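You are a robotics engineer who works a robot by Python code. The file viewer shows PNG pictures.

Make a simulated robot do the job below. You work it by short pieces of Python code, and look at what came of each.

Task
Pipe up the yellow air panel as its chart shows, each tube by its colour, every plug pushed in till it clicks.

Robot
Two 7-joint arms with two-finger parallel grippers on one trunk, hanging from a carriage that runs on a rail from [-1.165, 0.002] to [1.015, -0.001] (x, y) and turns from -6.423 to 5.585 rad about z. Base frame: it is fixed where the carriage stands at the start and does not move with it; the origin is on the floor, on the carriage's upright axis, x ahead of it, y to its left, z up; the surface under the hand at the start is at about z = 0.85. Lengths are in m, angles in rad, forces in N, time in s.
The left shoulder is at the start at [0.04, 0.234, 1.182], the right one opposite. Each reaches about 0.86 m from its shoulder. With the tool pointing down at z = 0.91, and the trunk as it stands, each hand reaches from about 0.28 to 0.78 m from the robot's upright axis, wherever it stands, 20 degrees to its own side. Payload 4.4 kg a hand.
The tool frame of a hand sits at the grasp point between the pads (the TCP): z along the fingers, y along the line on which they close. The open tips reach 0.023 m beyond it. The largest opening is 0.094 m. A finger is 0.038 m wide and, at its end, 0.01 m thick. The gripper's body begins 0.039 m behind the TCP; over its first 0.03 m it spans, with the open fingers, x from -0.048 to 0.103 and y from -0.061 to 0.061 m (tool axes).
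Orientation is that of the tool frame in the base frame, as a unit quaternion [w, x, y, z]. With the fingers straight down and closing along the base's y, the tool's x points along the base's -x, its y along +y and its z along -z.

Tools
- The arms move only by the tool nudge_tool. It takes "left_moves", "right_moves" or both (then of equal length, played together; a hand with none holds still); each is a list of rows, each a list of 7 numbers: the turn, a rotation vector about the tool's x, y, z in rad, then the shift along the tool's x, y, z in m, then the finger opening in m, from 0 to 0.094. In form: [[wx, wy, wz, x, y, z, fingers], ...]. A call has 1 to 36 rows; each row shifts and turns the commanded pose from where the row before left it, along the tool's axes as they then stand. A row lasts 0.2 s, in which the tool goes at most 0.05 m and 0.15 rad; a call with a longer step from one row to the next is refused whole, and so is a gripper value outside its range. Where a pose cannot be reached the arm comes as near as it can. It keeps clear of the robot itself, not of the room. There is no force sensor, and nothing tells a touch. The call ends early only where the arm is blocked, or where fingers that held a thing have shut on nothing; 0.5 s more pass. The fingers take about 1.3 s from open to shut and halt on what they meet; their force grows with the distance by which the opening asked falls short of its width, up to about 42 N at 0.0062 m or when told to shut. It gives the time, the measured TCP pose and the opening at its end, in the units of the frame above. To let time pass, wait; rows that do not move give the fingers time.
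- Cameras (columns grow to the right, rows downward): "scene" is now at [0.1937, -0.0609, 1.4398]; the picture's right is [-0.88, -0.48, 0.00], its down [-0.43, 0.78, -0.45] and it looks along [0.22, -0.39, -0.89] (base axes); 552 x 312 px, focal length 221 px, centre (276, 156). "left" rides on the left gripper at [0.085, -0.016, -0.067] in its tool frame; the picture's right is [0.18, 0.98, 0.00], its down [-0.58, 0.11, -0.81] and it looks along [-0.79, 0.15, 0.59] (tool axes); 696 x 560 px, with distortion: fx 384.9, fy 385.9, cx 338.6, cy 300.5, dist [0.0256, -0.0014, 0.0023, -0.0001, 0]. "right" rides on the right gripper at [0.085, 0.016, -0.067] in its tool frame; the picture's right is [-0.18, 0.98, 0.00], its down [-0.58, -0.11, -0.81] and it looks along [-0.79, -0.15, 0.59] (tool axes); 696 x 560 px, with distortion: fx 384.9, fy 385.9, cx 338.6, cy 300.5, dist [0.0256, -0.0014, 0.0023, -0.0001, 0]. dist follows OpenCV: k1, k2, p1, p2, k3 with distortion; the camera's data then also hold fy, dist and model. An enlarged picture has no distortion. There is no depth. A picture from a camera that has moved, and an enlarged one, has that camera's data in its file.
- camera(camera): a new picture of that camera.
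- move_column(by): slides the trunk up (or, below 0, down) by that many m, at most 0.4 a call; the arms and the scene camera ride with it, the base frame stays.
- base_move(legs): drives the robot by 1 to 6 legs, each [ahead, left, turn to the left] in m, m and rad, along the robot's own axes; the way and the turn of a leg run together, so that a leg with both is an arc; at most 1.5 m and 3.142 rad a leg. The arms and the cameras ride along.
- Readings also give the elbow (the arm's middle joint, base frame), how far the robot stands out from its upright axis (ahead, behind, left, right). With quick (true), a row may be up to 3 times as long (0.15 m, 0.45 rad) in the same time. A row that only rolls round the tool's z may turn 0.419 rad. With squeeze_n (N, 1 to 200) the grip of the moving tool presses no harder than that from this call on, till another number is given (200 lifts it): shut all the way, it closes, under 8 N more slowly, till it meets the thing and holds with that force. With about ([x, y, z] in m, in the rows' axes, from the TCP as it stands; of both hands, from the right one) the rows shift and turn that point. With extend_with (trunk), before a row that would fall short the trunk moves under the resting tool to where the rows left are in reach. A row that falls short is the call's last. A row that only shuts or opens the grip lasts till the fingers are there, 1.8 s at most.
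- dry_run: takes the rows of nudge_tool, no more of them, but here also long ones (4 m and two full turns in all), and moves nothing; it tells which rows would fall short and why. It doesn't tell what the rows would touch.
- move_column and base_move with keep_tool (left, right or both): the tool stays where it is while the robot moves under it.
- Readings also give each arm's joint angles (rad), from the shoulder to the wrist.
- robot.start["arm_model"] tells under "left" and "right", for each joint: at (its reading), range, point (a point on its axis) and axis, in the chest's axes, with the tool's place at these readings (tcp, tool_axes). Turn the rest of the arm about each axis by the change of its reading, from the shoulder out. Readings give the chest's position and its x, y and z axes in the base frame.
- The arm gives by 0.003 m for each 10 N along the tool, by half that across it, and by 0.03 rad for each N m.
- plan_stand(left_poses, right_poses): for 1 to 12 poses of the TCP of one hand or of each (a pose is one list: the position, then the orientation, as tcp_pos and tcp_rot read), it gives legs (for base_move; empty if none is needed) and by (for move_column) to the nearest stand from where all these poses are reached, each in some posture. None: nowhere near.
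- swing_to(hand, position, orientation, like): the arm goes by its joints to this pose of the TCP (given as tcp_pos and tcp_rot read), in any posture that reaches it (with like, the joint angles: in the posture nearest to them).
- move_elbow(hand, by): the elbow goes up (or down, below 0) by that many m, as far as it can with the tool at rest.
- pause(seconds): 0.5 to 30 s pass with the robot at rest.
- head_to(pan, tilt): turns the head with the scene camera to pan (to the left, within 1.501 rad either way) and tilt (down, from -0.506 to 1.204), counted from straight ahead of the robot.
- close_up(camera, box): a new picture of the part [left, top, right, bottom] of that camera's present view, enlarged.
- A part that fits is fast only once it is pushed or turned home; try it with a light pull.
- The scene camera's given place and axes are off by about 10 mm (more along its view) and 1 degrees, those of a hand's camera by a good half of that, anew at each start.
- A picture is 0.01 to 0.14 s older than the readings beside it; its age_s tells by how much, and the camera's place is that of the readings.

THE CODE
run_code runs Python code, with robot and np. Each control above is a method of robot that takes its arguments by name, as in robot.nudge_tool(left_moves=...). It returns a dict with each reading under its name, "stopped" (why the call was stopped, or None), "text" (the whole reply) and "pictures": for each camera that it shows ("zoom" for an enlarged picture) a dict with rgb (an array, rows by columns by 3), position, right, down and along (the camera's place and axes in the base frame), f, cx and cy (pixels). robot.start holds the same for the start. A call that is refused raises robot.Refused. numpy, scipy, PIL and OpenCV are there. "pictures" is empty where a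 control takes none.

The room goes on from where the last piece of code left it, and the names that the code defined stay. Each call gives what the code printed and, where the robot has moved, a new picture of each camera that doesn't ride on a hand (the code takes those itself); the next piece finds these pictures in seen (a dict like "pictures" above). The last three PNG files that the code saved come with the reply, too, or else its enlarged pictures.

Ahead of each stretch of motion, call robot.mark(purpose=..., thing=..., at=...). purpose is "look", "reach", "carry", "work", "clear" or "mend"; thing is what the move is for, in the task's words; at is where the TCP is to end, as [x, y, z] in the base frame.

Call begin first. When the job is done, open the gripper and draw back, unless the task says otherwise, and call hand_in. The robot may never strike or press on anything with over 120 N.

Request:
begin()

```text
The code runs in /workdir/runs/start0.
t: 0.0
left_tcp_pos: [0.5544, -0.0476, 1.2031]
left_tcp_rot: [0.001, 0.0, 1.0, 0.0]
left_grip_width: 0.0943
left_joint angles: [1.66, 0.023, -1.136, 1.196, 1.492, -2.011, 1.176]
left_elbow: [0.4111, 0.2147, 1.2278]
right_tcp_pos: [0.2953, -0.4251, 1.1795]
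right_tcp_rot: [-0.001, 0.0, 1.0, 0.0]
right_grip_width: 0.0941
right_joint angles: [0.377, 2.124, -0.185, 2.265, 2.117, -1.424, 0.497]
right_elbow: [-0.0033, -0.5546, 1.3714]
trunk travel left (down, up): [-0.319, 0.451]
robot x, y, heading: [0.003, -0.0011, 0.001]
stands out: [0.605, 0.094, 0.303, 0.64]
chest position: [0.0008, 0.0006, 1.182]
chest axes: [[1.0, 0.0, 0.0], [0.0, 1.0, 0.0], [0.0, 0.0, 1.0]]
head pan, tilt: [-1.066, 1.103]
at 0 s; pictures: scene
```

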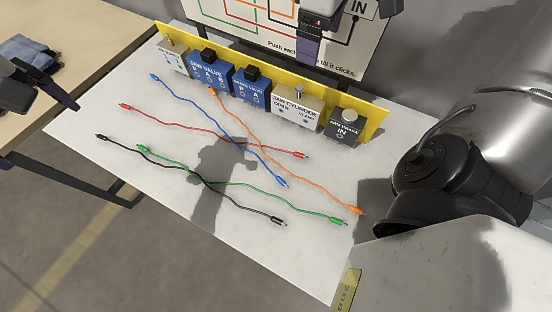

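```python
from PIL import Image
import json
def save(p,name): Image.fromarray(p['rgb']).save(name)
print({k:v for k,v in robot.start.items() if k not in('pictures',)})
s=robot.start['pictures']['scene']
print({k:v for k,v in s.items() if k!='rgb'})
r=robot.close_up(camera='scene',box=[80,0,420,250]); save(r['pictures']['zoom'],'z.png'); print(r['text'], r['pictures']['zoom']['rgb'].shape)
for c in ('left','right'):
    r=robot.camera(camera=c); save(r['pictures'][c],c+'.png'); print({k:v for k,v in r['pictures'][c].items() if k!='rgb'})
```

```text
{'stopped': None, 'text': 't: 0.0\nleft_tcp_pos: [0.5544, -0.0476, 1.2031]\nleft_tcp_rot: [0.001, 0.0, 1.0, 0.0]\nleft_grip_width: 0.0943\nleft_joint angles: [1.66, 0.023, -1.136, 1.196, 1.492, -2.011, 1.176]\nleft_elbow: [0.4111, 0.2147, 1.2278]\nright_tcp_pos: [0.2953, -0.4251, 1.1795]\nright_tcp_rot: [-0.001, 0.0, 1.0, 0.0]\nright_grip_width: 0.0941\nright_joint angles: [0.377, 2.124, -0.185, 2.265, 2.117, -1.424, 0.497]\nright_elbow: [-0.0033, -0.5546, 1.3714]\ntrunk travel left (down, up): [-0.319, 0.451]\nrobot x, y, heading: [0.003, -0.0011, 0.001]\nstands out: [0.605, 0.094, 0.303, 0.64]\nchest position: [0.0008, 0.0006, 1.182]\nchest axes: [[1.0, 0.0, 0.0], [0.0, 1.0, 0.0], [0.0, 0.0, 1.0]]\nhead pan, tilt: [-1.066, 1.103]', 't': 0.0, 'left_tcp_pos': [0.5544, -0.0476, 1.2031], 'left_tcp_rot': [0.001, 0.0, 1.0, 0.0], 'left_grip_width': 0.0943, 'left_joint angles': [1.66, 0.023, -1.136, 1.196, 1.492, -2.011, 1.176], 'left_elbow': [0.4111, 0.2147, 1.2278], 'right_tcp_pos': [0.2953, -0.4251, 1.1795], 'right_tcp_rot': [-0.001, 0.0, 1.0, 0.0], 'right_grip_width': 0.0941, 'right_joint angles': [0.377, 2.124, -0.185, 2.265, 2.117, -1.424, 0.497], 'right_elbow': [-0.0033, -0.5546, 1.3714], 'trunk travel left (down, up)': [-0.319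, 0.451], 'robot x, y, heading': [0.003, -0.0011, 0.001], 'stands out': [0.605, 0.094, 0.303, 0.64], 'chest position': [0.0008, 0.0006, 1.182], 'chest axes': [[1.0, 0.0, 0.0], [0.0, 1.0, 0.0], [0.0, 0.0, 1.0]], 'head pan, tilt': [-1.066, 1.103], 'arm_model': {'left': {'at': [1.65981, 0.02217, -1.13569, 1.19573, 1.49208, -2.0101, 1.176], 'range': [[-1.15192, 2.96706], [-0.40143, 2.56563], [-2.56563, 2.56563], [0.03491, 2.51327], [-2.86234, 2.86234], [-2.00713, 2.00713], [-3.00197, 3.00197]], 'point': [[0.04, 0.1614, 0.0], [0.04, 0.2344, 0.0], [0.1519, 0.2368, 0.01], [0.4124, 0.2143, 0.0465], [0.4779, 0.1383, 0.0885], [0.555, -0.0466, 0.1825], [0.555, -0.0466, 0.1275]], 'axis': [[0.0, -1.0, 0.0], [-0.0888, 0.0, 0.996], [-0.9958, -0.0222, -0.0888], [0.0899, -0.4213, -0.9024], [-0.3486, 0.8355, -0.4248], [-0.923, -0.3848, 0.0006], [0.0008, -0.0003, 1.0]], 'slides': [False, False, False, False, False, False, False], 'tcp': [0.5549, -0.0466, 0.0205], 'tool_axes': [[-1.0, -0.0002, 0.0008], [-0.0002, 1.0, 0.0003], [-0.0008, 0.0003, -1.0]]}, 'right': {'at': [0.37751, 2.12337, -0.18448, 2.26631, 2.11674, -1.42436, 0.49707], 'range': [[-1.15192, 2.96706], [-0.40143, 2.56563], [-2.56563, 2.56563], [0.03491, 2.51327], [-2.86234, 2.86234], [-2.00713, 2.00713], [-3.00197, 3.00197]], 'point': [[0.04, -0.1614, 0.0], [0.04, -0.2343, 0.0], [0.0183, -0.33, 0.0548], [-0.0021, -0.5561, 0.1896], [0.1033, -0.5294, 0.1904], [0.2958, -0.425, 0.1581], [0.2958, -0.425, 0.1031]], 'axis': [[0.0, -1.0, 0.0], [-0.9296, 0.0, -0.3685], [-0.1935, -0.8511, 0.488], [-0.1378, 0.516, 0.8454], [0.8697, 0.4714, -0.146], [0.4765, -0.8792, 0.0001], [0.0, -0.0002, -1.0]], 'slides': [False, False, False, False, False, False, False], 'tcp': [0.2958, -0.4251, -0.0039], 'tool_axes': [[-1.0, 0.0003, 0.0], [0.0003, 1.0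, -0.0002], [0.0, -0.0002, -1.0]]}}}
{'position': array([ 0.1937, -0.0609,  1.4398]), 'right': array([-0.8753, -0.4835,  0.    ]), 'down': array([-0.4317,  0.7815, -0.4505]), 'along': array([ 0.2178, -0.3944, -0.8928]), 'f': 221.3, 'cx': 276.0, 'cy': 156.0, 'age_s': 0.104}
1.25 times; it has an f, cx and cy of its own (312, 552, 3)
{'position': array([ 0.4694, -0.0623,  1.2713]), 'right': array([-1.832e-01,  9.831e-01, -5.000e-04]), 'down': array([0.5811, 0.1087, 0.8066]), 'along': array([ 0.7929,  0.1474, -0.5911]), 'f': 384.9, 'cx': 338.6, 'cy': 300.5, 'fy': 385.9, 'dist': array([ 0.0256, -0.0014,  0.0023, -0.0001,  0.    ]), 'model': 'radial', 'age_s': 0.113}
{'position': array([ 0.2111, -0.4101,  1.2472]), 'right': array([ 0.1852,  0.9827, -0.0021]), 'down': array([ 0.5824, -0.1081,  0.8057]), 'along': array([ 0.7916, -0.1504, -0.5923]), 'f': 384.9, 'cx': 338.6, 'cy': 300.5, 'fy': 385.9, 'dist': array([ 0.0256, -0.0014,  0.0023, -0.0001,  0.    ]), 'model': 'radial', 'age_s': 0.111}
at 0 s; pictures: z.png, left.png, right.png
```

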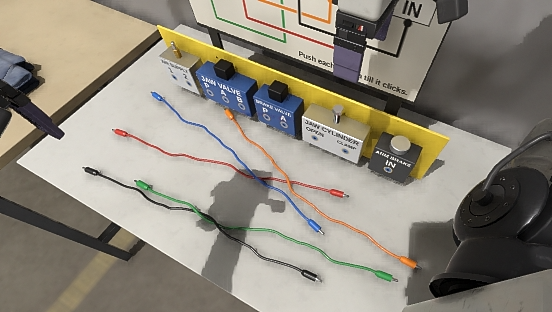

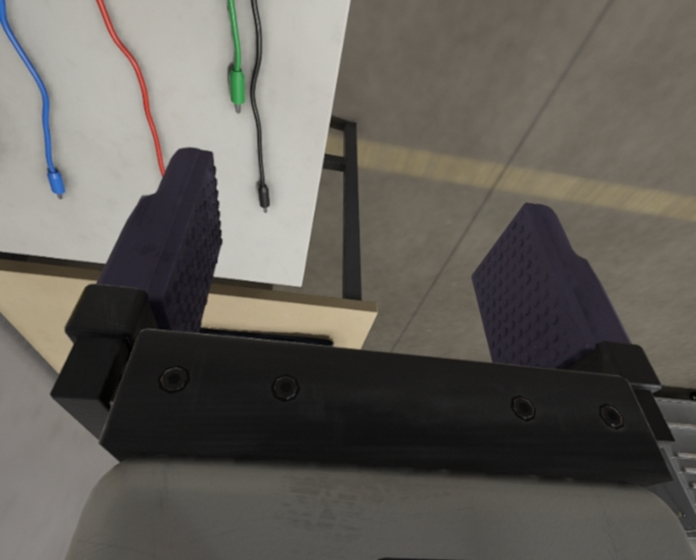

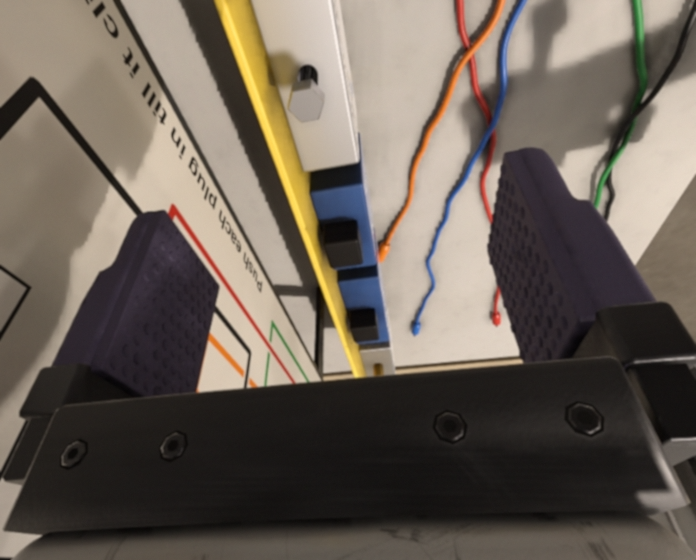

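```python
import cv2
from scipy.spatial.transform import Rotation as Rot
def ray(p,u,v):
    if 'dist' in p and p.get('dist') is not None:
        K=np.array([[p['f'],0,p['cx']],[0,p.get('fy',p['f']),p['cy']],[0,0,1]])
        x,y=cv2.undistortPoints(np.array([[[u,v]]],float),K,np.array(p['dist']))[0,0]
    else:
        x=(u-p['cx'])/p['f']; y=(v-p['cy'])/p.get('fy',p['f'])
    d=np.array(p['along'])+x*np.array(p['right'])+y*np.array(p['down'])
    return np.array(p['position'],float),d/np.linalg.norm(d)
def hit(p,u,v,val,ax=2):
    o,d=ray(p,u,v); return o+d*(val-o[ax])/d[ax]
def proj(p,X):
    d=np.array(X)-p['position']; c=np.array([d@p['right'],d@p['down'],d@p['along']])
    if 'dist' in p and p.get('dist') is not None:
        K=np.array([[p['f'],0,p['cx']],[0,p.get('fy',p['f']),p['cy']],[0,0,1]])
        return cv2.projectPoints(c[None],np.zeros(3),np.zeros(3),K,np.array(p['dist']))[0][0,0]
    return np.array([p['cx']+p['f']*c[0]/c[2],p['cy']+p.get('fy',p['f'])*c[1]/c[2]])
np.set_printoptions(precision=4,suppress=True,linewidth=150)
for n,uv in dict(tc1=(15,150),tc2=(175,20),tc3=(440,115),tedge=(330,305),blue1=(154,77),blue2=(281,181),red1=(125,106),red2=(299,155),or1=(213,91),or2=(357,210),gr1=(143,148),gr2=(336,221),bk1=(102,137),bk2=(277,221),pan1=(187,75),pan2=(355,146),pan3=(368,143)).items():
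    print(n,hit(s,*uv,0.85))
for i,b in enumerate([[150,10,290,110],[250,60,400,160],[170,0,400,80]]):
    r=robot.close_up(camera='scene',box=b); p=r['pictures']['zoom']; 
    Image.fromarray(p['rgb']).resize((p['rgb'].shape[1]*2,p['rgb'].shape[0]*2),Image.LANCZOS).save(f'z{i}.png')
```

```text
tc1 [1.0388 0.0427 0.85  ]
tc2 [ 1.0388 -0.6871  0.85  ]
tc3 [-0.062  -0.7149  0.85  ]
tedge [ 0.0525 -0.0541  0.85  ]
blue1 [ 0.8822 -0.3887  0.85  ]
blue2 [ 0.287 -0.259  0.85 ]
red1 [ 0.8741 -0.2406  0.85  ]
red2 [ 0.279  -0.3577  0.85  ]
or1 [ 0.6542 -0.4381  0.85  ]
or2 [ 0.0714 -0.2848  0.85  ]
gr1 [ 0.7047 -0.1498  0.85  ]
gr2 [ 0.1095 -0.2312  0.85  ]
bk1 [ 0.8449 -0.1171  0.85  ]
bk2 [ 0.2438 -0.157   0.85  ]
pan1 [ 0.7834 -0.4547  0.85  ]
pan2 [ 0.1429 -0.4681  0.85  ]
pan3 [ 0.1115 -0.4975  0.85  ]
at 0 s; pictures: z0.png, z1.png, z2.png
```

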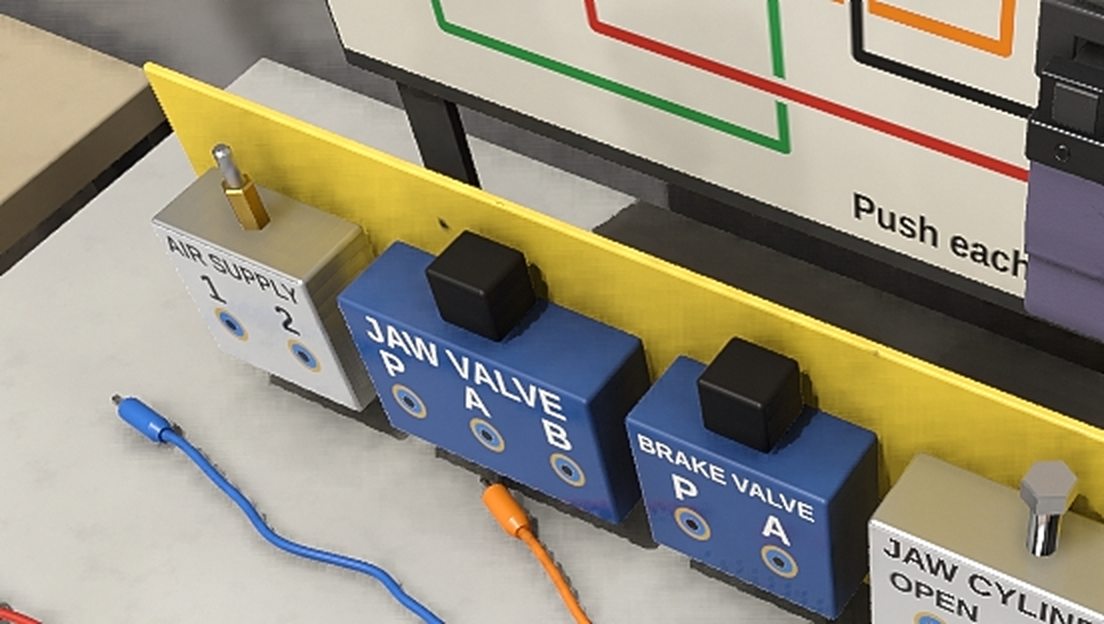

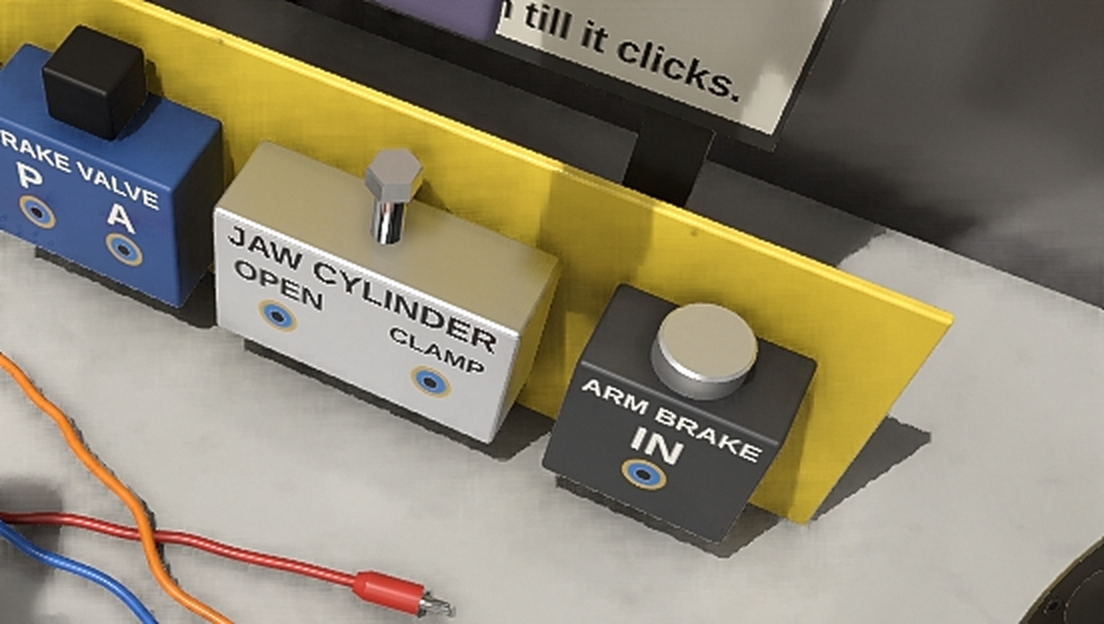

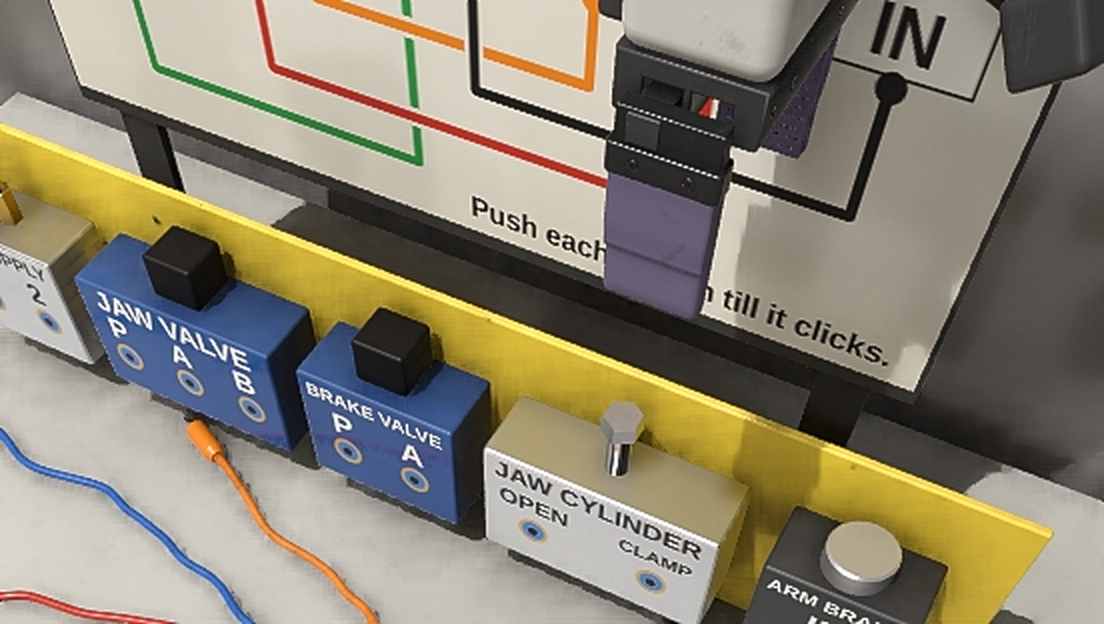

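```python
def zoom(cam,u,v,k=6):
    W,H=(552,312) if cam=='scene' else (696,560)
    w,h=W/k,H/k
    l=min(max(u-w/2,0),W-w); t=min(max(v-h/2,0),H-h)
    r=robot.close_up(camera=cam,box=[float(l),float(t),float(l+w),float(t+h)])
    return r['pictures']['zoom']
def sheet(ps,name,cols=2,scale=1):
    ims=[p['rgb'] if isinstance(p,dict) else p for p in ps]
    h=max(i.shape[0] for i in ims); w=max(i.shape[1] for i in ims)
    rows=(len(ims)+cols-1)//cols
    S=np.zeros((rows*h,cols*w,3),np.uint8)
    for k,i in enumerate(ims): S[(k//cols)*h:(k//cols)*h+i.shape[0],(k%cols)*w:(k%cols)*w+i.shape[1]]=i
    im=Image.fromarray(S)
    if scale!=1: im=im.resize((int(S.shape[1]*scale),int(S.shape[0]*scale)),Image.LANCZOS)
    im.save(name)
Z0={n:zoom('scene',*uv,8) for n,uv in dict(blue1=(154,77),blue2=(281,181),red1=(125,106),red2=(299,155),or1=(213,91),or2=(357,210),gr1=(143,148),gr2=(336,221),bk1=(102,137),bk2=(277,221)).items()}
sheet(list(Z0.values()),'a.png',2)
ZL={n:zoom('left',*uv,6) for n,uv in dict(blue1=(55,182),gr1=(236,85),bk1=(263,195)).items()}
ZL['corner']=zoom('left',302,286,6)
sheet(list(ZL.values()),'b.png',2)
ZR={n:zoom('right',*uv,6) for n,uv in dict(blue1=(416,325),or1=(384,250),red1=(496,318),hex=(306,98)).items()}
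sheet(list(ZR.values()),'c.png',2)
print({k:v for k,v in ZL['gr1'].items() if k!='rgb'},ZL['gr1']['rgb'].shape)
print({k:v for k,v in Z0['gr1'].items() if k!='rgb'},Z0['gr1']['rgb'].shape)
```

```text
{'position': array([ 0.4694, -0.0623,  1.2713]), 'right': array([-0.1832,  0.9831, -0.0005]), 'down': array([0.5811, 0.1087, 0.8066]), 'along': array([ 0.7929,  0.1474, -0.5911]), 'f': 2324.7, 'cx': 962.9, 'cy': 1571.1, 'age_s': 0.113} (562, 696, 3)
{'position': array([ 0.1937, -0.0609,  1.4398]), 'right': array([-0.8753, -0.4835,  0.    ]), 'down': array([-0.4317,  0.7815, -0.4505]), 'along': array([ 0.2178, -0.3944, -0.8928]), 'f': 1770.1, 'cx': 1340.0, 'cy': 220.0, 'age_s': 0.104} (312, 552, 3)
at 0 s; pictures: a.png, b.png, c.png
```

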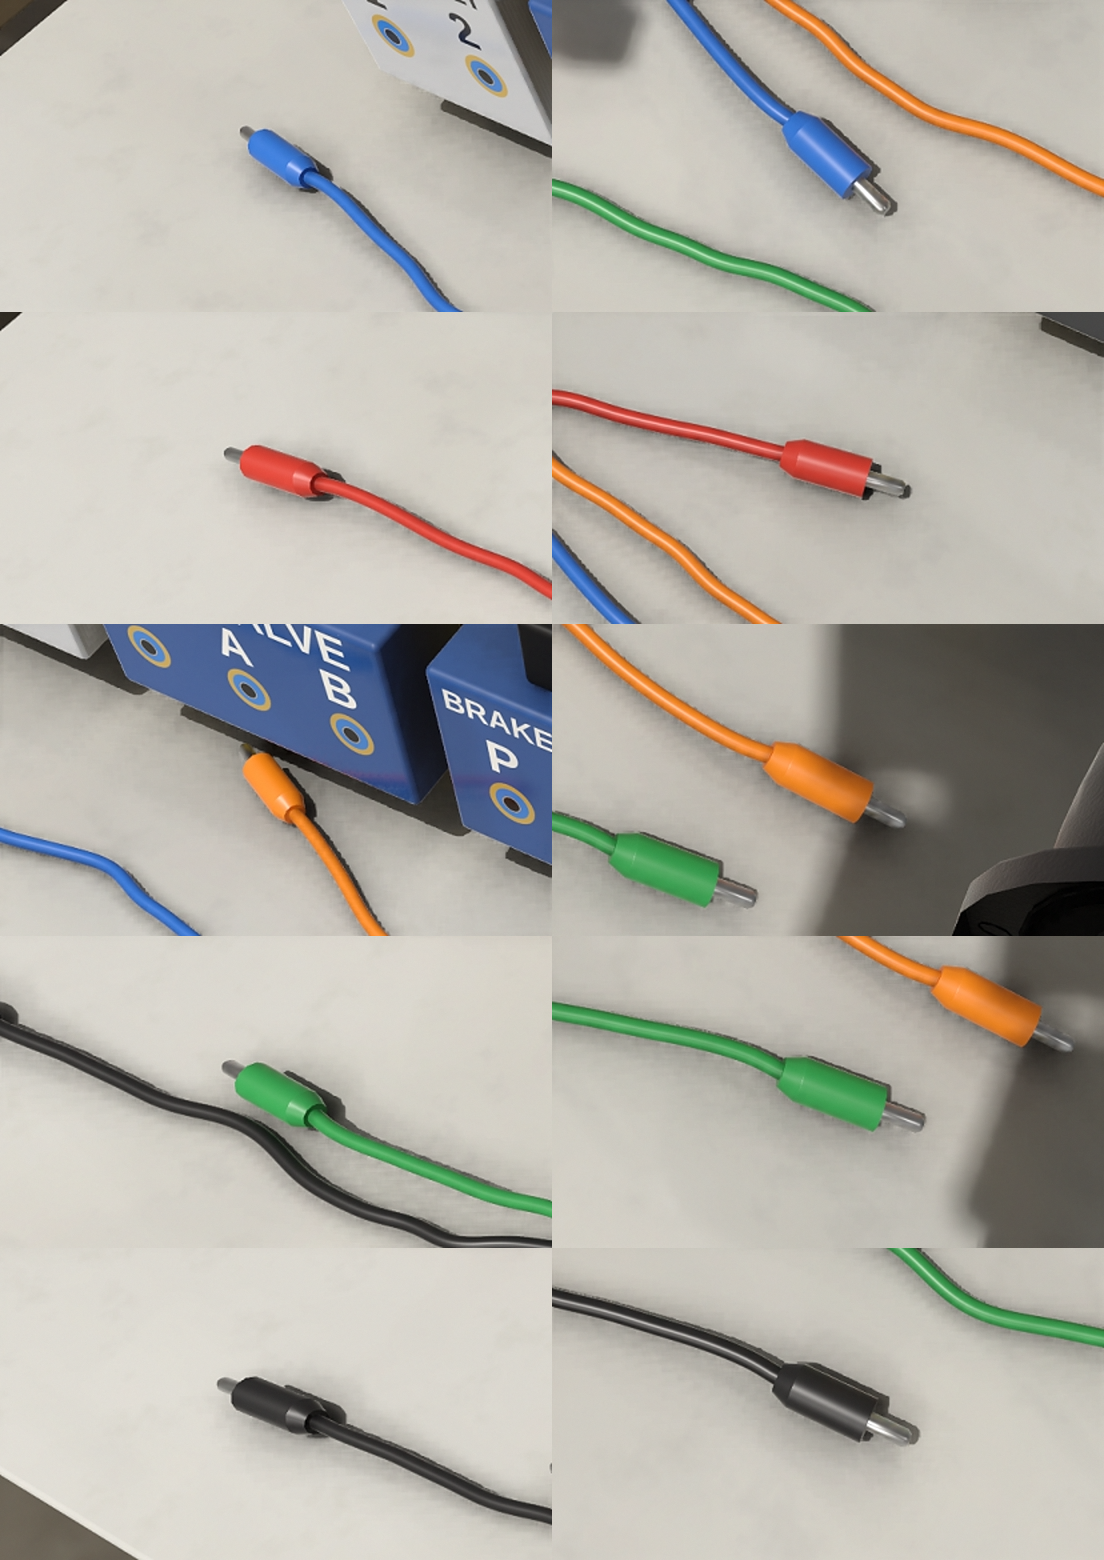

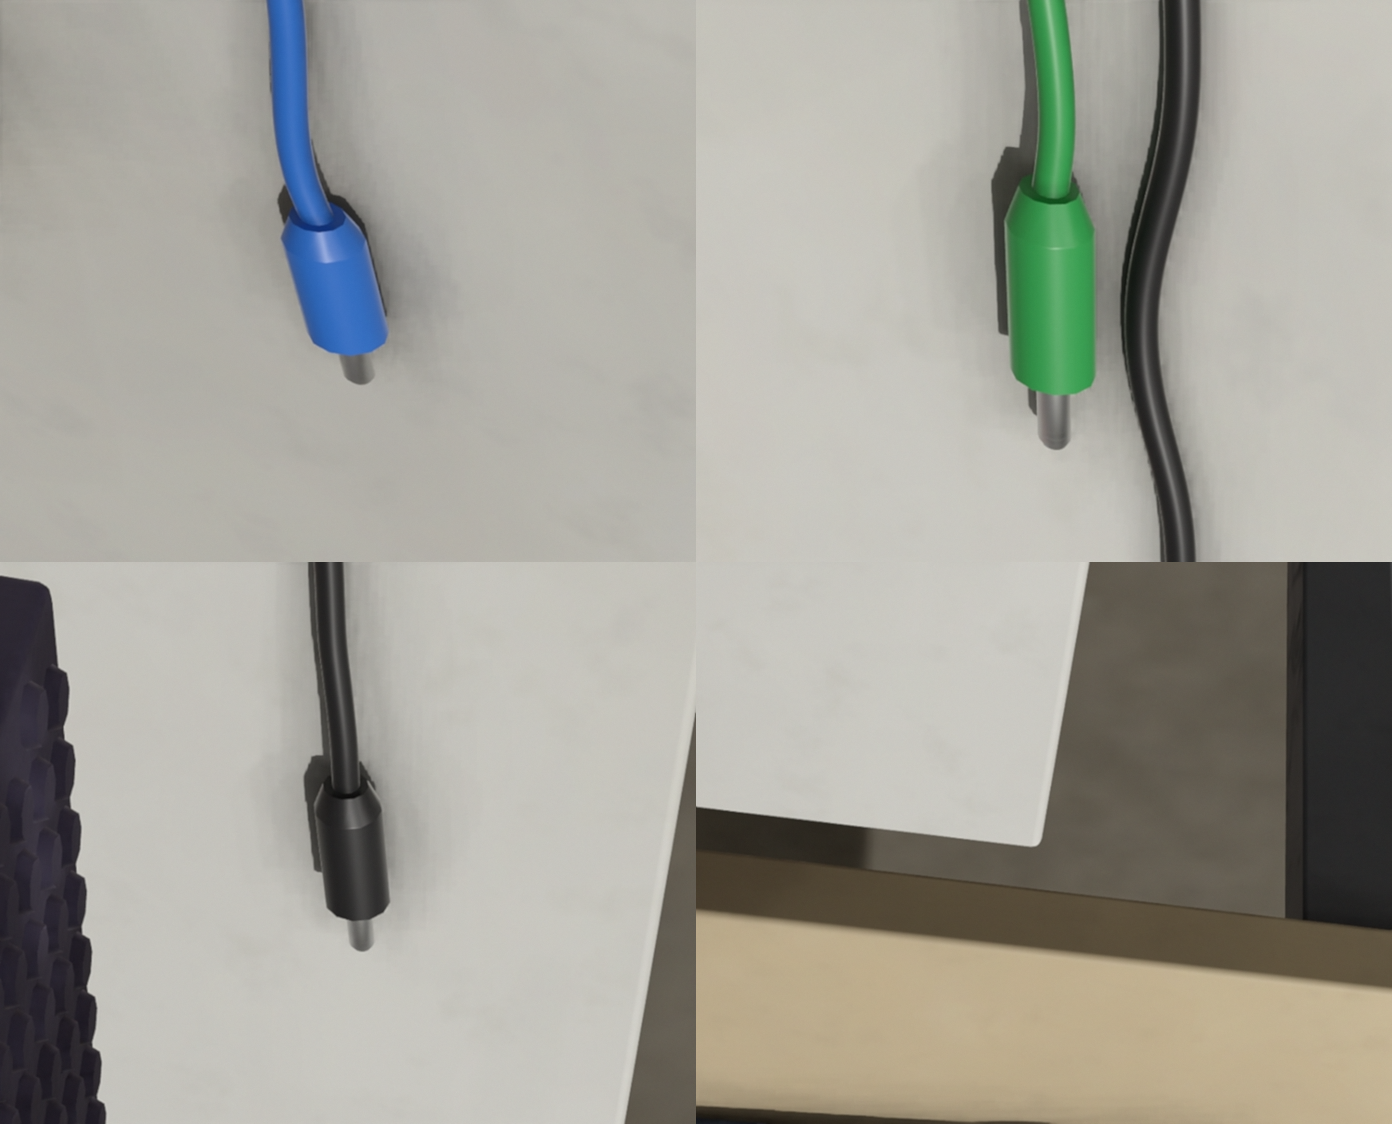

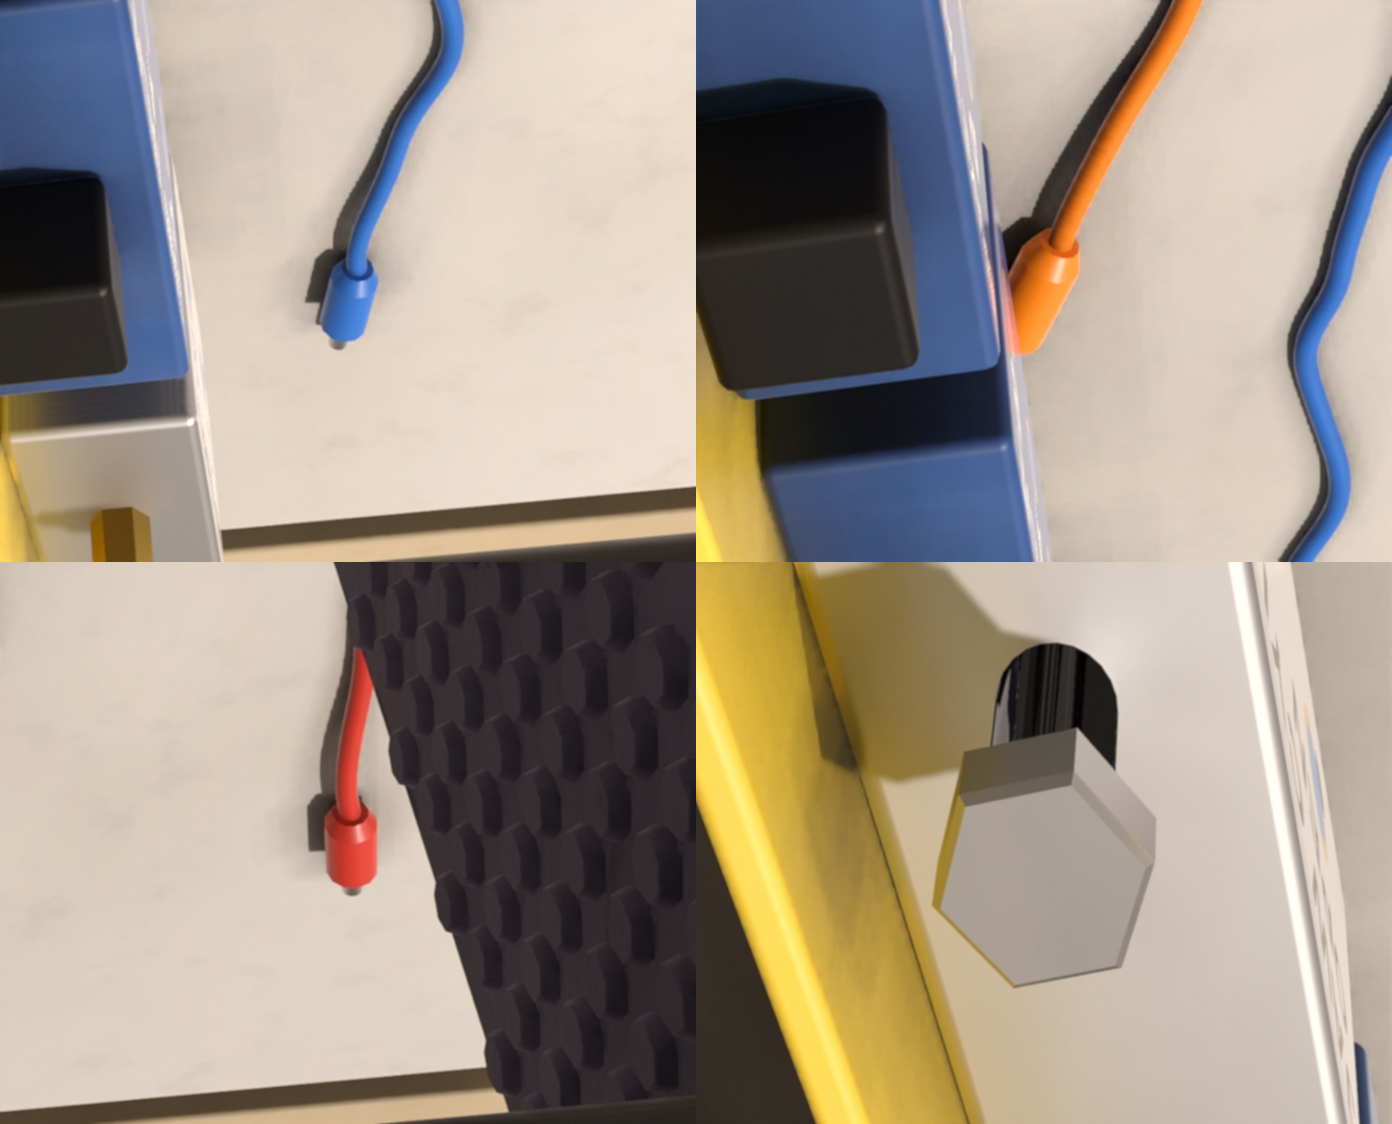

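```python
def tri(obs):
    A=np.zeros((3,3)); b=np.zeros(3); rs=[]
    for p,u,v in obs:
        o,d=ray(p,u,v); M=np.eye(3)-np.outer(d,d); A+=M; b+=M@o; rs.append((o,M))
    X=np.linalg.solve(A,b)
    return X,[round(float(np.linalg.norm(M@(X-o))),4) for o,M in rs]
print('blue1 back',tri([(Z0['blue1'],309,179),(ZL['blue1'],319,219),(ZR['blue1'],357,270)]))
print('blue1 back LR',tri([(ZL['blue1'],319,219),(ZR['blue1'],357,270)]))
print('gr1 back',tri([(Z0['gr1'],315,1117-936),(ZL['gr1'],1050-696,190)]))
print('gr1 tip',tri([(Z0['gr1'],226,1067-936),(ZL['gr1'],1054-696,442)]))
print('bk1 back',tri([(Z0['bk1'],313,1421-1248),(ZL['bk1'],346,790-562)]))
print('corner',hit(ZL['corner'],1040-696,847-562,0.85))
zh=zoom('scene',301,90,4); save(zh,'a.png')
print('gr1',hit(ZL['gr1'],1050-696,190,.858),hit(ZL['gr1'],1054-696,442,.858),hit(ZL['gr1'],1010-696,372,.858),hit(ZL['gr1'],1096-696,378,.858))
for n,uv in [('back',(783,461)),('cone',(803,464)),('f1',(872,459)),('f2',(864,498)),('tip',(908,488))]:
    print(n,hit(Z0['red2'],uv[0]-552,uv[1]-312,.858))
R0=robot.camera(camera='right')['pictures']['right']
L0=robot.camera(camera='left')['pictures']['left']
print('edge',hit(L0,350,0,.85),hit(L0,302,286,.85))
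```

```text
blue1 back (array([ 0.8479, -0.3768,  0.8452]), [0.0127, 0.0128, 0.0008])
blue1 back LR (array([ 0.847 , -0.3745,  0.8387]), [0.0064, 0.0064])
gr1 back (array([ 0.6444, -0.1328,  0.8957]), [0.0091, 0.0091])
gr1 tip (array([ 0.681 , -0.132 ,  0.9012]), [0.0089, 0.0089])
bk1 back (array([ 0.7405, -0.1026,  0.9294]), [0.0081, 0.0081])
corner [ 1.006  -0.0293  0.85  ]
gr1 [ 0.6608 -0.1298  0.858 ] [ 0.7042 -0.1301  0.858 ] [ 0.6928 -0.1374  0.858 ] [ 0.6911 -0.1225  0.858 ]
back [ 0.2937 -0.3482  0.858 ]
cone [ 0.2866 -0.3507  0.858 ]
f1 [ 0.2652 -0.3649  0.858 ]
f2 [ 0.2608 -0.3489  0.858 ]
tip [ 0.2485 -0.3604  0.858 ]
edge [ 0.5872 -0.0302  0.85  ] [ 1.004  -0.0285  0.85  ]
at 0 s; pictures: a.png
```

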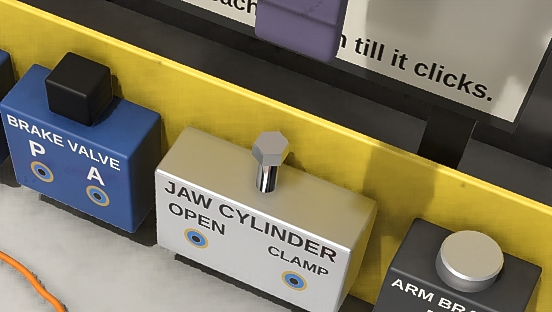

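```python
def pose(r,h):
    q=r[h+'_tcp_rot']; return np.array(r[h+'_tcp_pos'],float),Rot.from_quat([q[1],q[2],q[3],q[0]]).as_matrix()
def intool(p,P,Rm):
    q=dict(p); q['position']=Rm.T@(p['position']-P)
    for k in('right','down','along'): q[k]=Rm.T@p[k]
    return q
Lt=intool(L0,*pose(robot.start,'left')); Rt=intool(R0,*pose(robot.start,'right'))
for uv in [(527,204),(472,273),(493,362),(570,355)]: print('L +',hit(Lt,*uv,0.047,1))
for uv in [(212,152),(222,240),(199,331),(163,330)]: print('L -',hit(Lt,*uv,-0.047,1))
for uv in [(504,152),(488,245),(523,360),(555,358)]: print('R +',hit(Rt,*uv,0.047,1))
for uv in [(166,211),(218,287),(196,393),(100,398)]: print('R -',hit(Rt,*uv,-0.047,1))
FL=[zoom('left',170,250,2.5),zoom('left',550,290,2.5),zoom('right',130,310,2.5),zoom('right',570,260,2.5)]
sheet(FL,'a.png')
G=[zoom('scene',310,35,4),zoom('scene',45,85,4),zoom('scene',360,20,3)]
sheet(G,'b.png',2,1.5)
```

```text
L + [0.0274 0.047  0.0134]
L + [-0.0035  0.047   0.0153]
L + [-0.005   0.047  -0.0168]
L + [ 0.0219  0.047  -0.0287]
L - [-0.009  -0.047   0.0664]
L - [-0.0615 -0.047   0.0709]
L - [-0.0616 -0.047   0.0175]
L - [-0.0174 -0.047  -0.0092]
R + [0.0174 0.047  0.0252]
R + [-0.0176  0.047   0.0248]
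R + [-0.0188  0.047  -0.0177]
R + [ 0.002   0.047  -0.0278]
R - [ 0.021  -0.047   0.0179]
R - [-0.0133 -0.047   0.017 ]
R - [-0.0151 -0.047  -0.0216]
R - [ 0.0188 -0.047  -0.0366]
at 0 s; pictures: a.png, b.png
```

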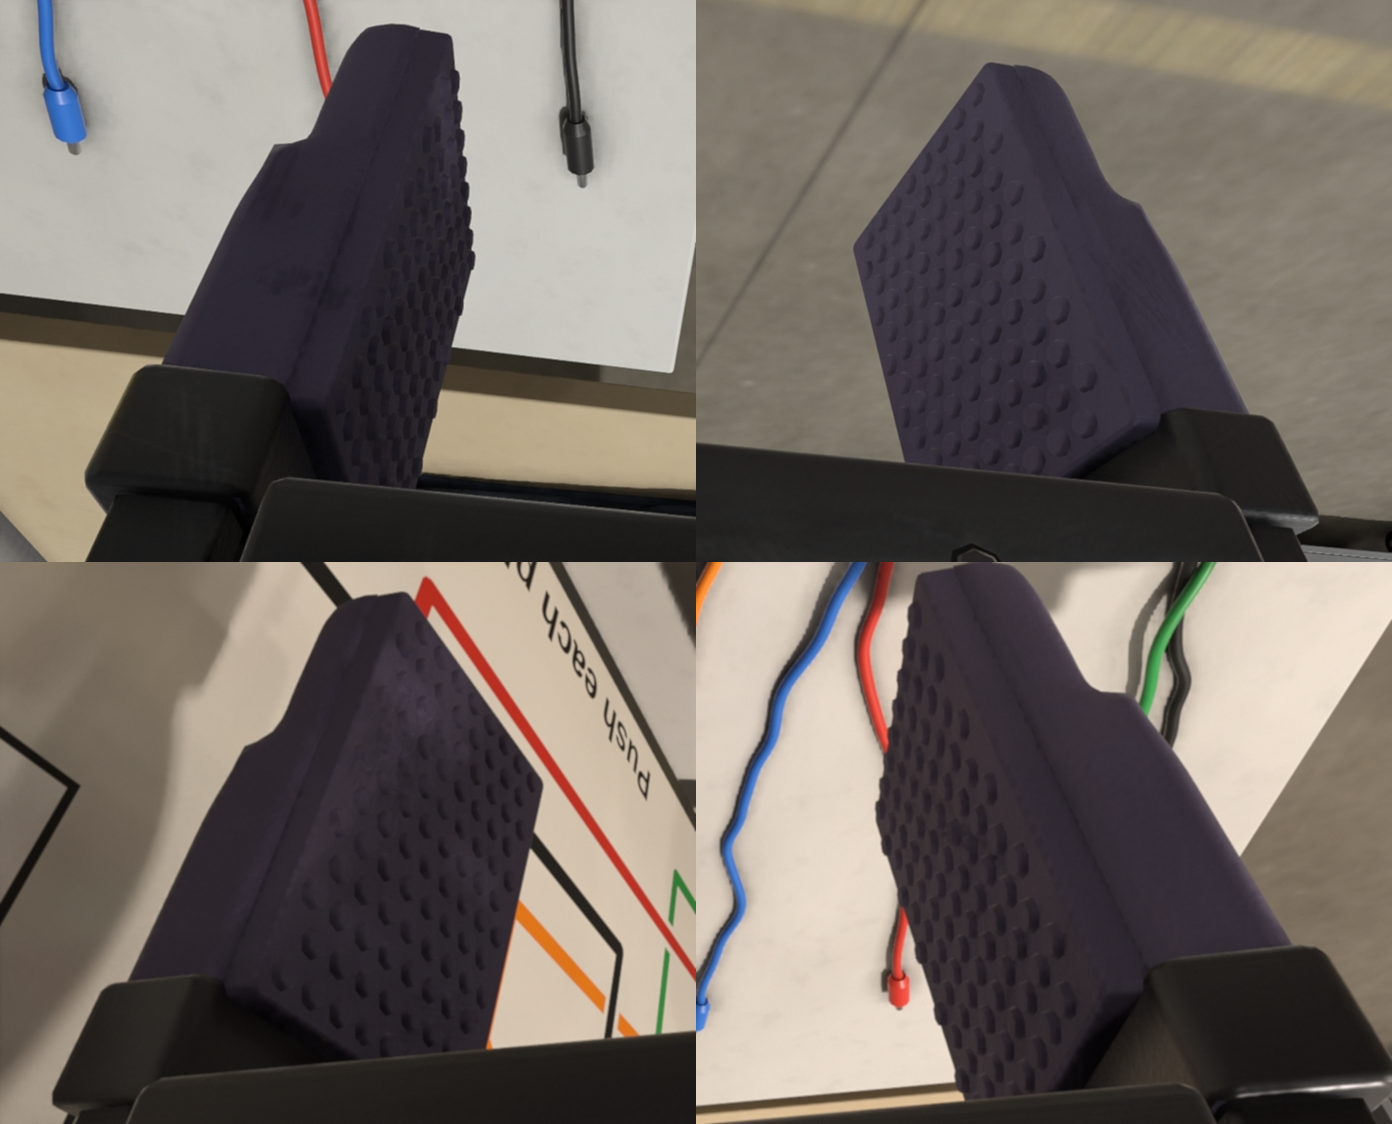

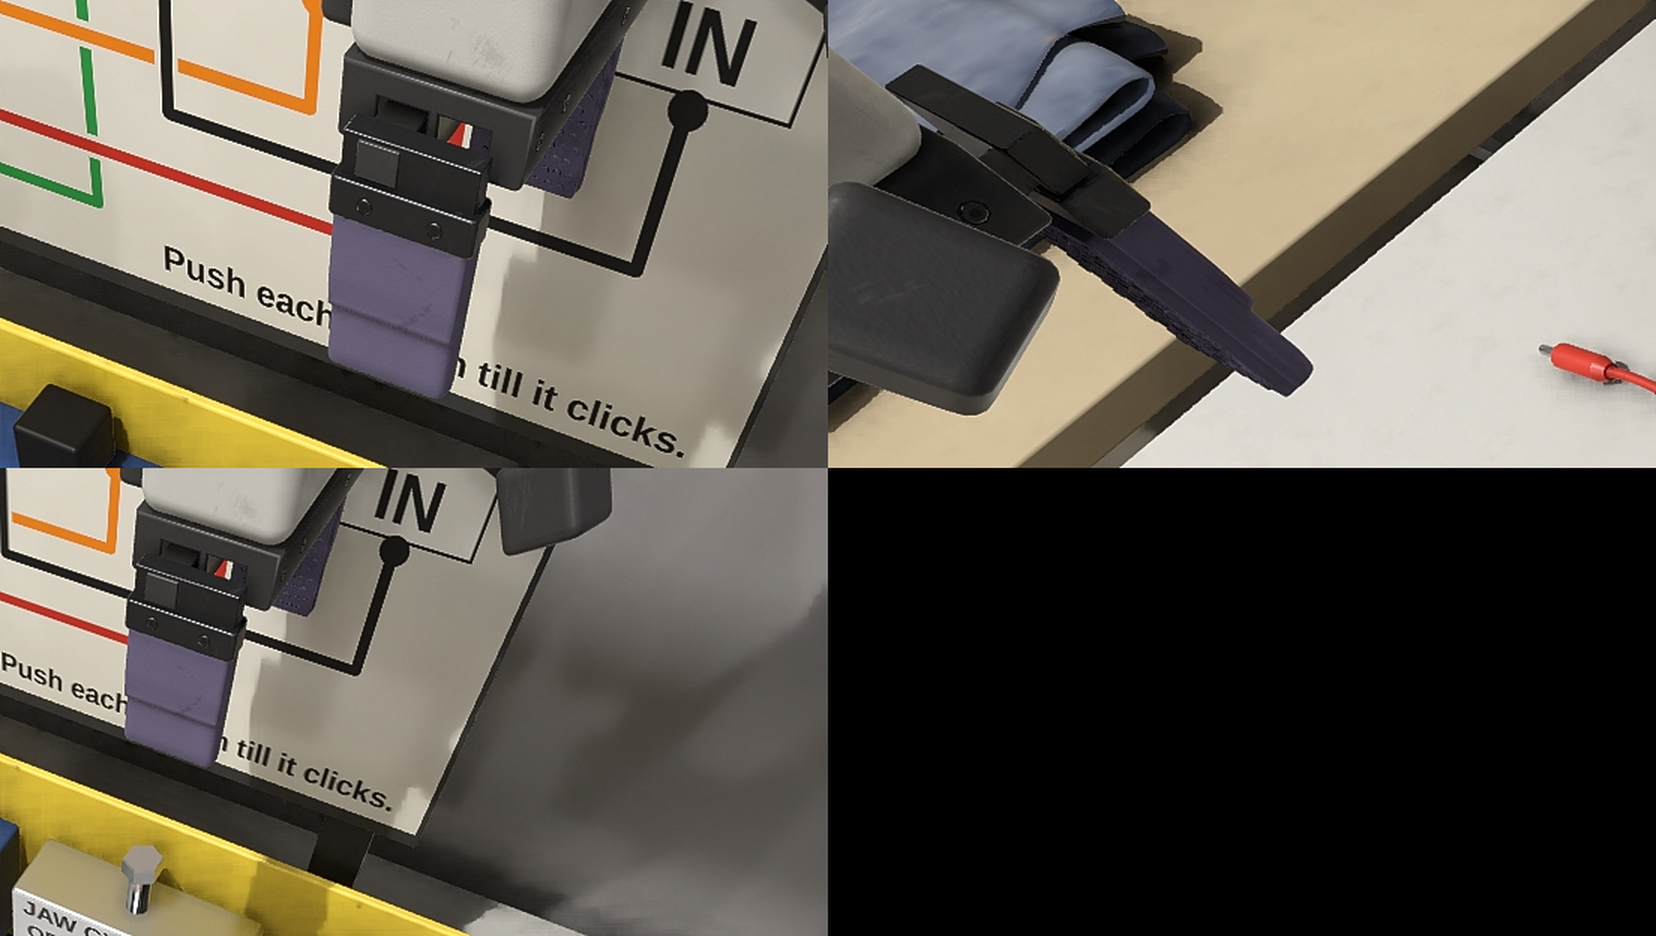

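```python
from scipy.optimize import least_squares
CAL={c:np.zeros(6) for c in('scene','left','right')}
def fix(p,cam,cal=None):
    c=(CAL if cal is None else cal)[cam]
    M=np.stack([p['right'],p['down'],p['along']],1); U,_,Vt=np.linalg.svd(M); M=U@Vt
    q=dict(p); q['position']=p['position']+M@c[:3]; M2=M@Rot.from_rotvec(c[3:]).as_matrix()
    q['right'],q['down'],q['along']=M2.T
    return q
zA=robot.close_up(camera='scene',box=[150,10,290,110])['pictures']['zoom']
zB=robot.close_up(camera='scene',box=[250,60,400,160])['pictures']['zoom']
zr1=zoom('right',290,100,3); zr2=zoom('right',340,250,3); zr3=zoom('right',120,150,3); zr4=zoom('right',270,330,3)
sheet([zr1,zr2,zr3,zr4],'a.png')
```

```text
at 0 s; pictures: a.png
```

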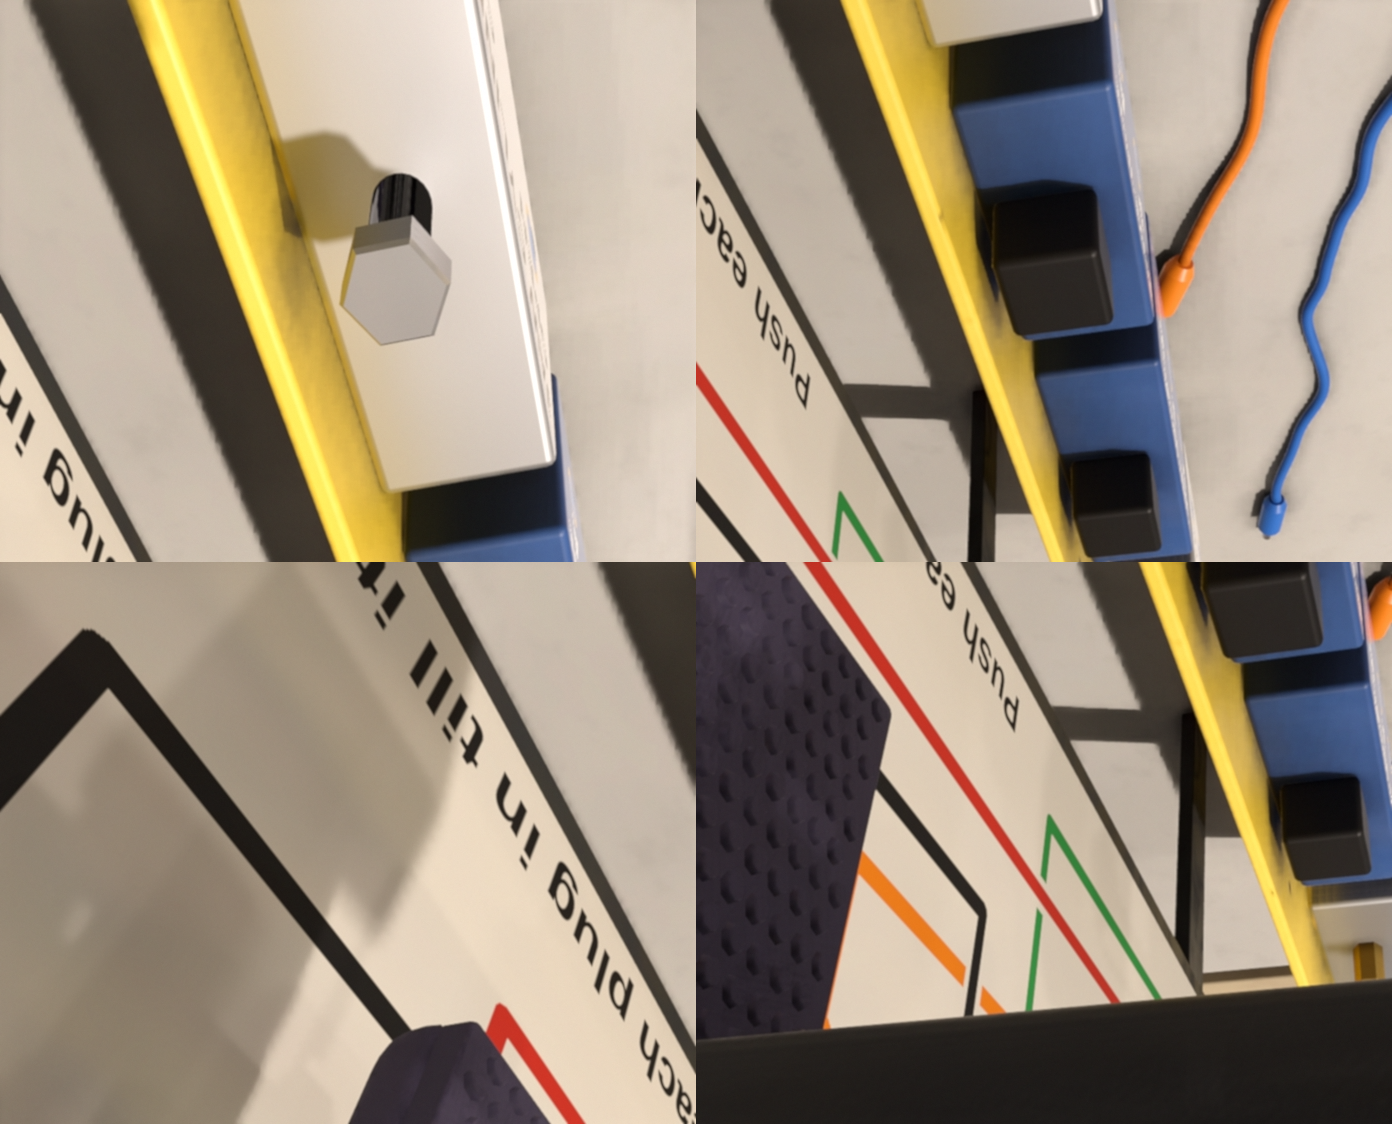

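```python
OBS=[] # name, cam, pic, u, v, sigma_px
def ob(n,cam,p,u,v,sg=2): OBS.append((n,cam,{k:x for k,x in p.items() if k!='rgb'},u,v,sg))
ob('blue1b','scene',Z0['blue1'],309,179); ob('blue1b','left',ZL['blue1'],319,219); ob('blue1b','right',ZR['blue1'],357,270)
ob('gr1b','scene',Z0['gr1'],315,181); ob('gr1b','left',ZL['gr1'],354,190)
ob('bk1b','scene',Z0['bk1'],313,173); ob('bk1b','left',ZL['bk1'],346,228)
ob('or1b','scene',Z0['or1'],295,814-624); ob('or1b','right',ZR['or1'],1061-696,244)
ob('red1b','scene',Z0['red1'],318,485-312); ob('red1b','right',ZR['red1'],350,813-562)
ob('hex','scene',zB,392/2,172/2,1); ob('hex','right',zr1,395,293)
ob('cylTL','scene',zB,218/2,209/2,1); ob('cylTL','right',zr1,551,460)
ob('bvTR','scene',zB,171/2,194/2,1); ob('bvTR','right',zr2,1107-696,85)
ob('bvTL','scene',zA,627/2,418/2,1); ob('bvTL','right',zr2,1151-696,323)
ob('jvTR','scene',zA,590/2,403/2,1); ob('jvTR','right',zr2,1154-696,362)
ob('asTR','scene',zA,304/2,283/2,1); ob('asTR','right',ZR['blue1'],191,421)
ob('cube','scene',zA,765/2,403/2,1); ob('cube','right',ZR['or1'],880-696,229)
ob('chBk2','scene',G[0],638/1.5,271/1.5,1); ob('chBk2','right',zr3,100,657-562)
ob('chBk1','scene',G[0],169/1.5,112/1.5,1); ob('chBk1','right',zr4,982-696,912-562)
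ob('chGr2','scene',G[0],98/1.5,202/1.5,1); ob('chGr2','right',zr4,1050-696,822-562)
PL,RL=pose(robot.start,'left'); PR,RR=pose(robot.start,'right')
# finger corners, in the tool frames
FOBS=[('left',intool(FL[0],PL,RL),452,35,(1,-.0472,1)),('left',intool(FL[0],PL,RL),473,262,(-1,-.0472,1)),
('left',intool(FL[1],PL,RL),988-696,63,(1,.0472,1)),('left',intool(FL[1],PL,RL),853-696,245,(-1,.0472,1)),
('right',intool(FL[2],PR,RR),407,593-562,(1,-.047,1)),('right',intool(FL[2],PR,RR),543,783-562,(-1,-.047,1)),
('right',intool(FL[3],PR,RR),916-696,573-562,(1,.047,1)),('right',intool(FL[3],PR,RR),876-696,815-562,(-1,.047,1))]
def BA(extra=None,verbose=True):
    names=sorted({o[0] for o in OBS}); cams=list(CAL)
    X0=[tri([(fix(o[2],o[1]),o[3],o[4]) for o in OBS if o[0]==n])[0] for n in names]
    def un(x): return {c:x[6*i:6*i+6] for i,c in enumerate(cams)},x[18:22],dict(zip(names,x[22:].reshape(-1,3)))
    def res(x):
        cal,g,X=un(x); r=[]
        for c in cams:
            k=1 if c=='scene' else .6
            r+=list(cal[c][:3]/(np.array([.008,.008,.012])*k))+list(cal[c][3:]/(.015*k))
        for n,c,p,u,v,sg in OBS:
            r+=list((proj(fix(p,c,cal),X[n])-[u,v])/np.hypot(sg,p['f']*.0007))
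        for c,p,u,v,(sx,y,_) in FOBS:
            r+=list((proj(fix(p,c,cal),[sx*g[1],y+np.sign(y)*g[3],g[2]])-[u,v])/3)
        r+=[(g[0]-.85)/.005,(g[1]-.018)/.001,(g[2]-.023)/.0005,g[3]/.0005]
        for n in names:
            if n.endswith('1b') or n.endswith('2b'): r.append((X[n][2]-g[0]-.008)/.0007)
        return np.array(r)
    x0=np.concatenate([CAL[c] for c in cams]+[[.85,.018,.023,0]]+X0)
    o=least_squares(res,x0,loss='soft_l1',f_scale=2); cal,g,X=un(o.x)
    if verbose:
        print('cost',o.cost,len(o.fun),g)
        for c in cams: print(c,cal[c])
        for n in names: print(n,X[n])
    return cal,g,X
cal,g,X=BA(); CAL.update(cal)
yf=np.mean([X[n][1] for n in('cylTL','bvTR','bvTL','jvTR','asTR')])
for n,(p,u,v) in dict(S1=(zA,231,324),S2=(zA,304,355),JP=(zA,409,401),JA=(zA,487,434),JB=(zA,567,469),BP=(zA,692,524),BA=(zA,779,561),OP=(zB,278,315),CL=(zB,430,381),IN=(zB,643,474),cylBR=(zB,488,443),cylTR=(zB,517,333),abTR=(zB,778,444),abTL=(zB,578,365)).items(): print(n,hit(fix(p,'scene'),u/2,v/2,yf,1))
```

```text
cost 6.520792796387333 105 [ 0.8485  0.018   0.023  -0.    ]
scene [ 0.0032  0.0062  0.0014 -0.0085  0.0032  0.0076]
left [-0.0084  0.0025 -0.0049 -0.0033 -0.0075 -0.0054]
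right [ 0.001  -0.001   0.003  -0.0008  0.0046  0.013 ]
asTR [ 0.7235 -0.427   0.9631]
bk1b [ 0.8043 -0.115   0.8565]
blue1b [ 0.8327 -0.3752  0.8564]
bvTL [ 0.5328 -0.4265  0.9632]
bvTR [ 0.4278 -0.4274  0.9604]
chBk1 [ 0.4612 -0.5259  1.0992]
chBk2 [ 0.2596 -0.5272  1.0983]
chGr2 [ 0.499  -0.5253  1.0478]
cube [ 0.462 -0.438  0.995]
cylTL [ 0.4023 -0.4266  0.9634]
gr1b [ 0.6655 -0.1436  0.8565]
hex [ 0.3321 -0.4508  0.999 ]
jvTR [ 0.5549 -0.4277  0.9626]
or1b [ 0.6137 -0.4126  0.8566]
red1b [ 0.8276 -0.2364  0.8564]
S1 [ 0.8018 -0.427   0.9062]
S2 [ 0.7513 -0.427   0.9067]
JP [ 0.6817 -0.427   0.9064]
JA [ 0.6315 -0.427   0.907 ]
JB [ 0.5818 -0.427   0.9068]
BP [ 0.507  -0.427   0.9062]
BA [ 0.4567 -0.427   0.9068]
OP [ 0.3715 -0.427   0.9074]
CL [ 0.2919 -0.427   0.9074]
IN [ 0.1869 -0.427   0.9069]
cylBR [ 0.2579 -0.427   0.8798]
cylTR [ 0.259  -0.427   0.9641]
abTR [ 0.1443 -0.427   0.9632]
abTL [ 0.2305 -0.427   0.9602]
at 0 s; pictures: none, as the robot has not moved
```

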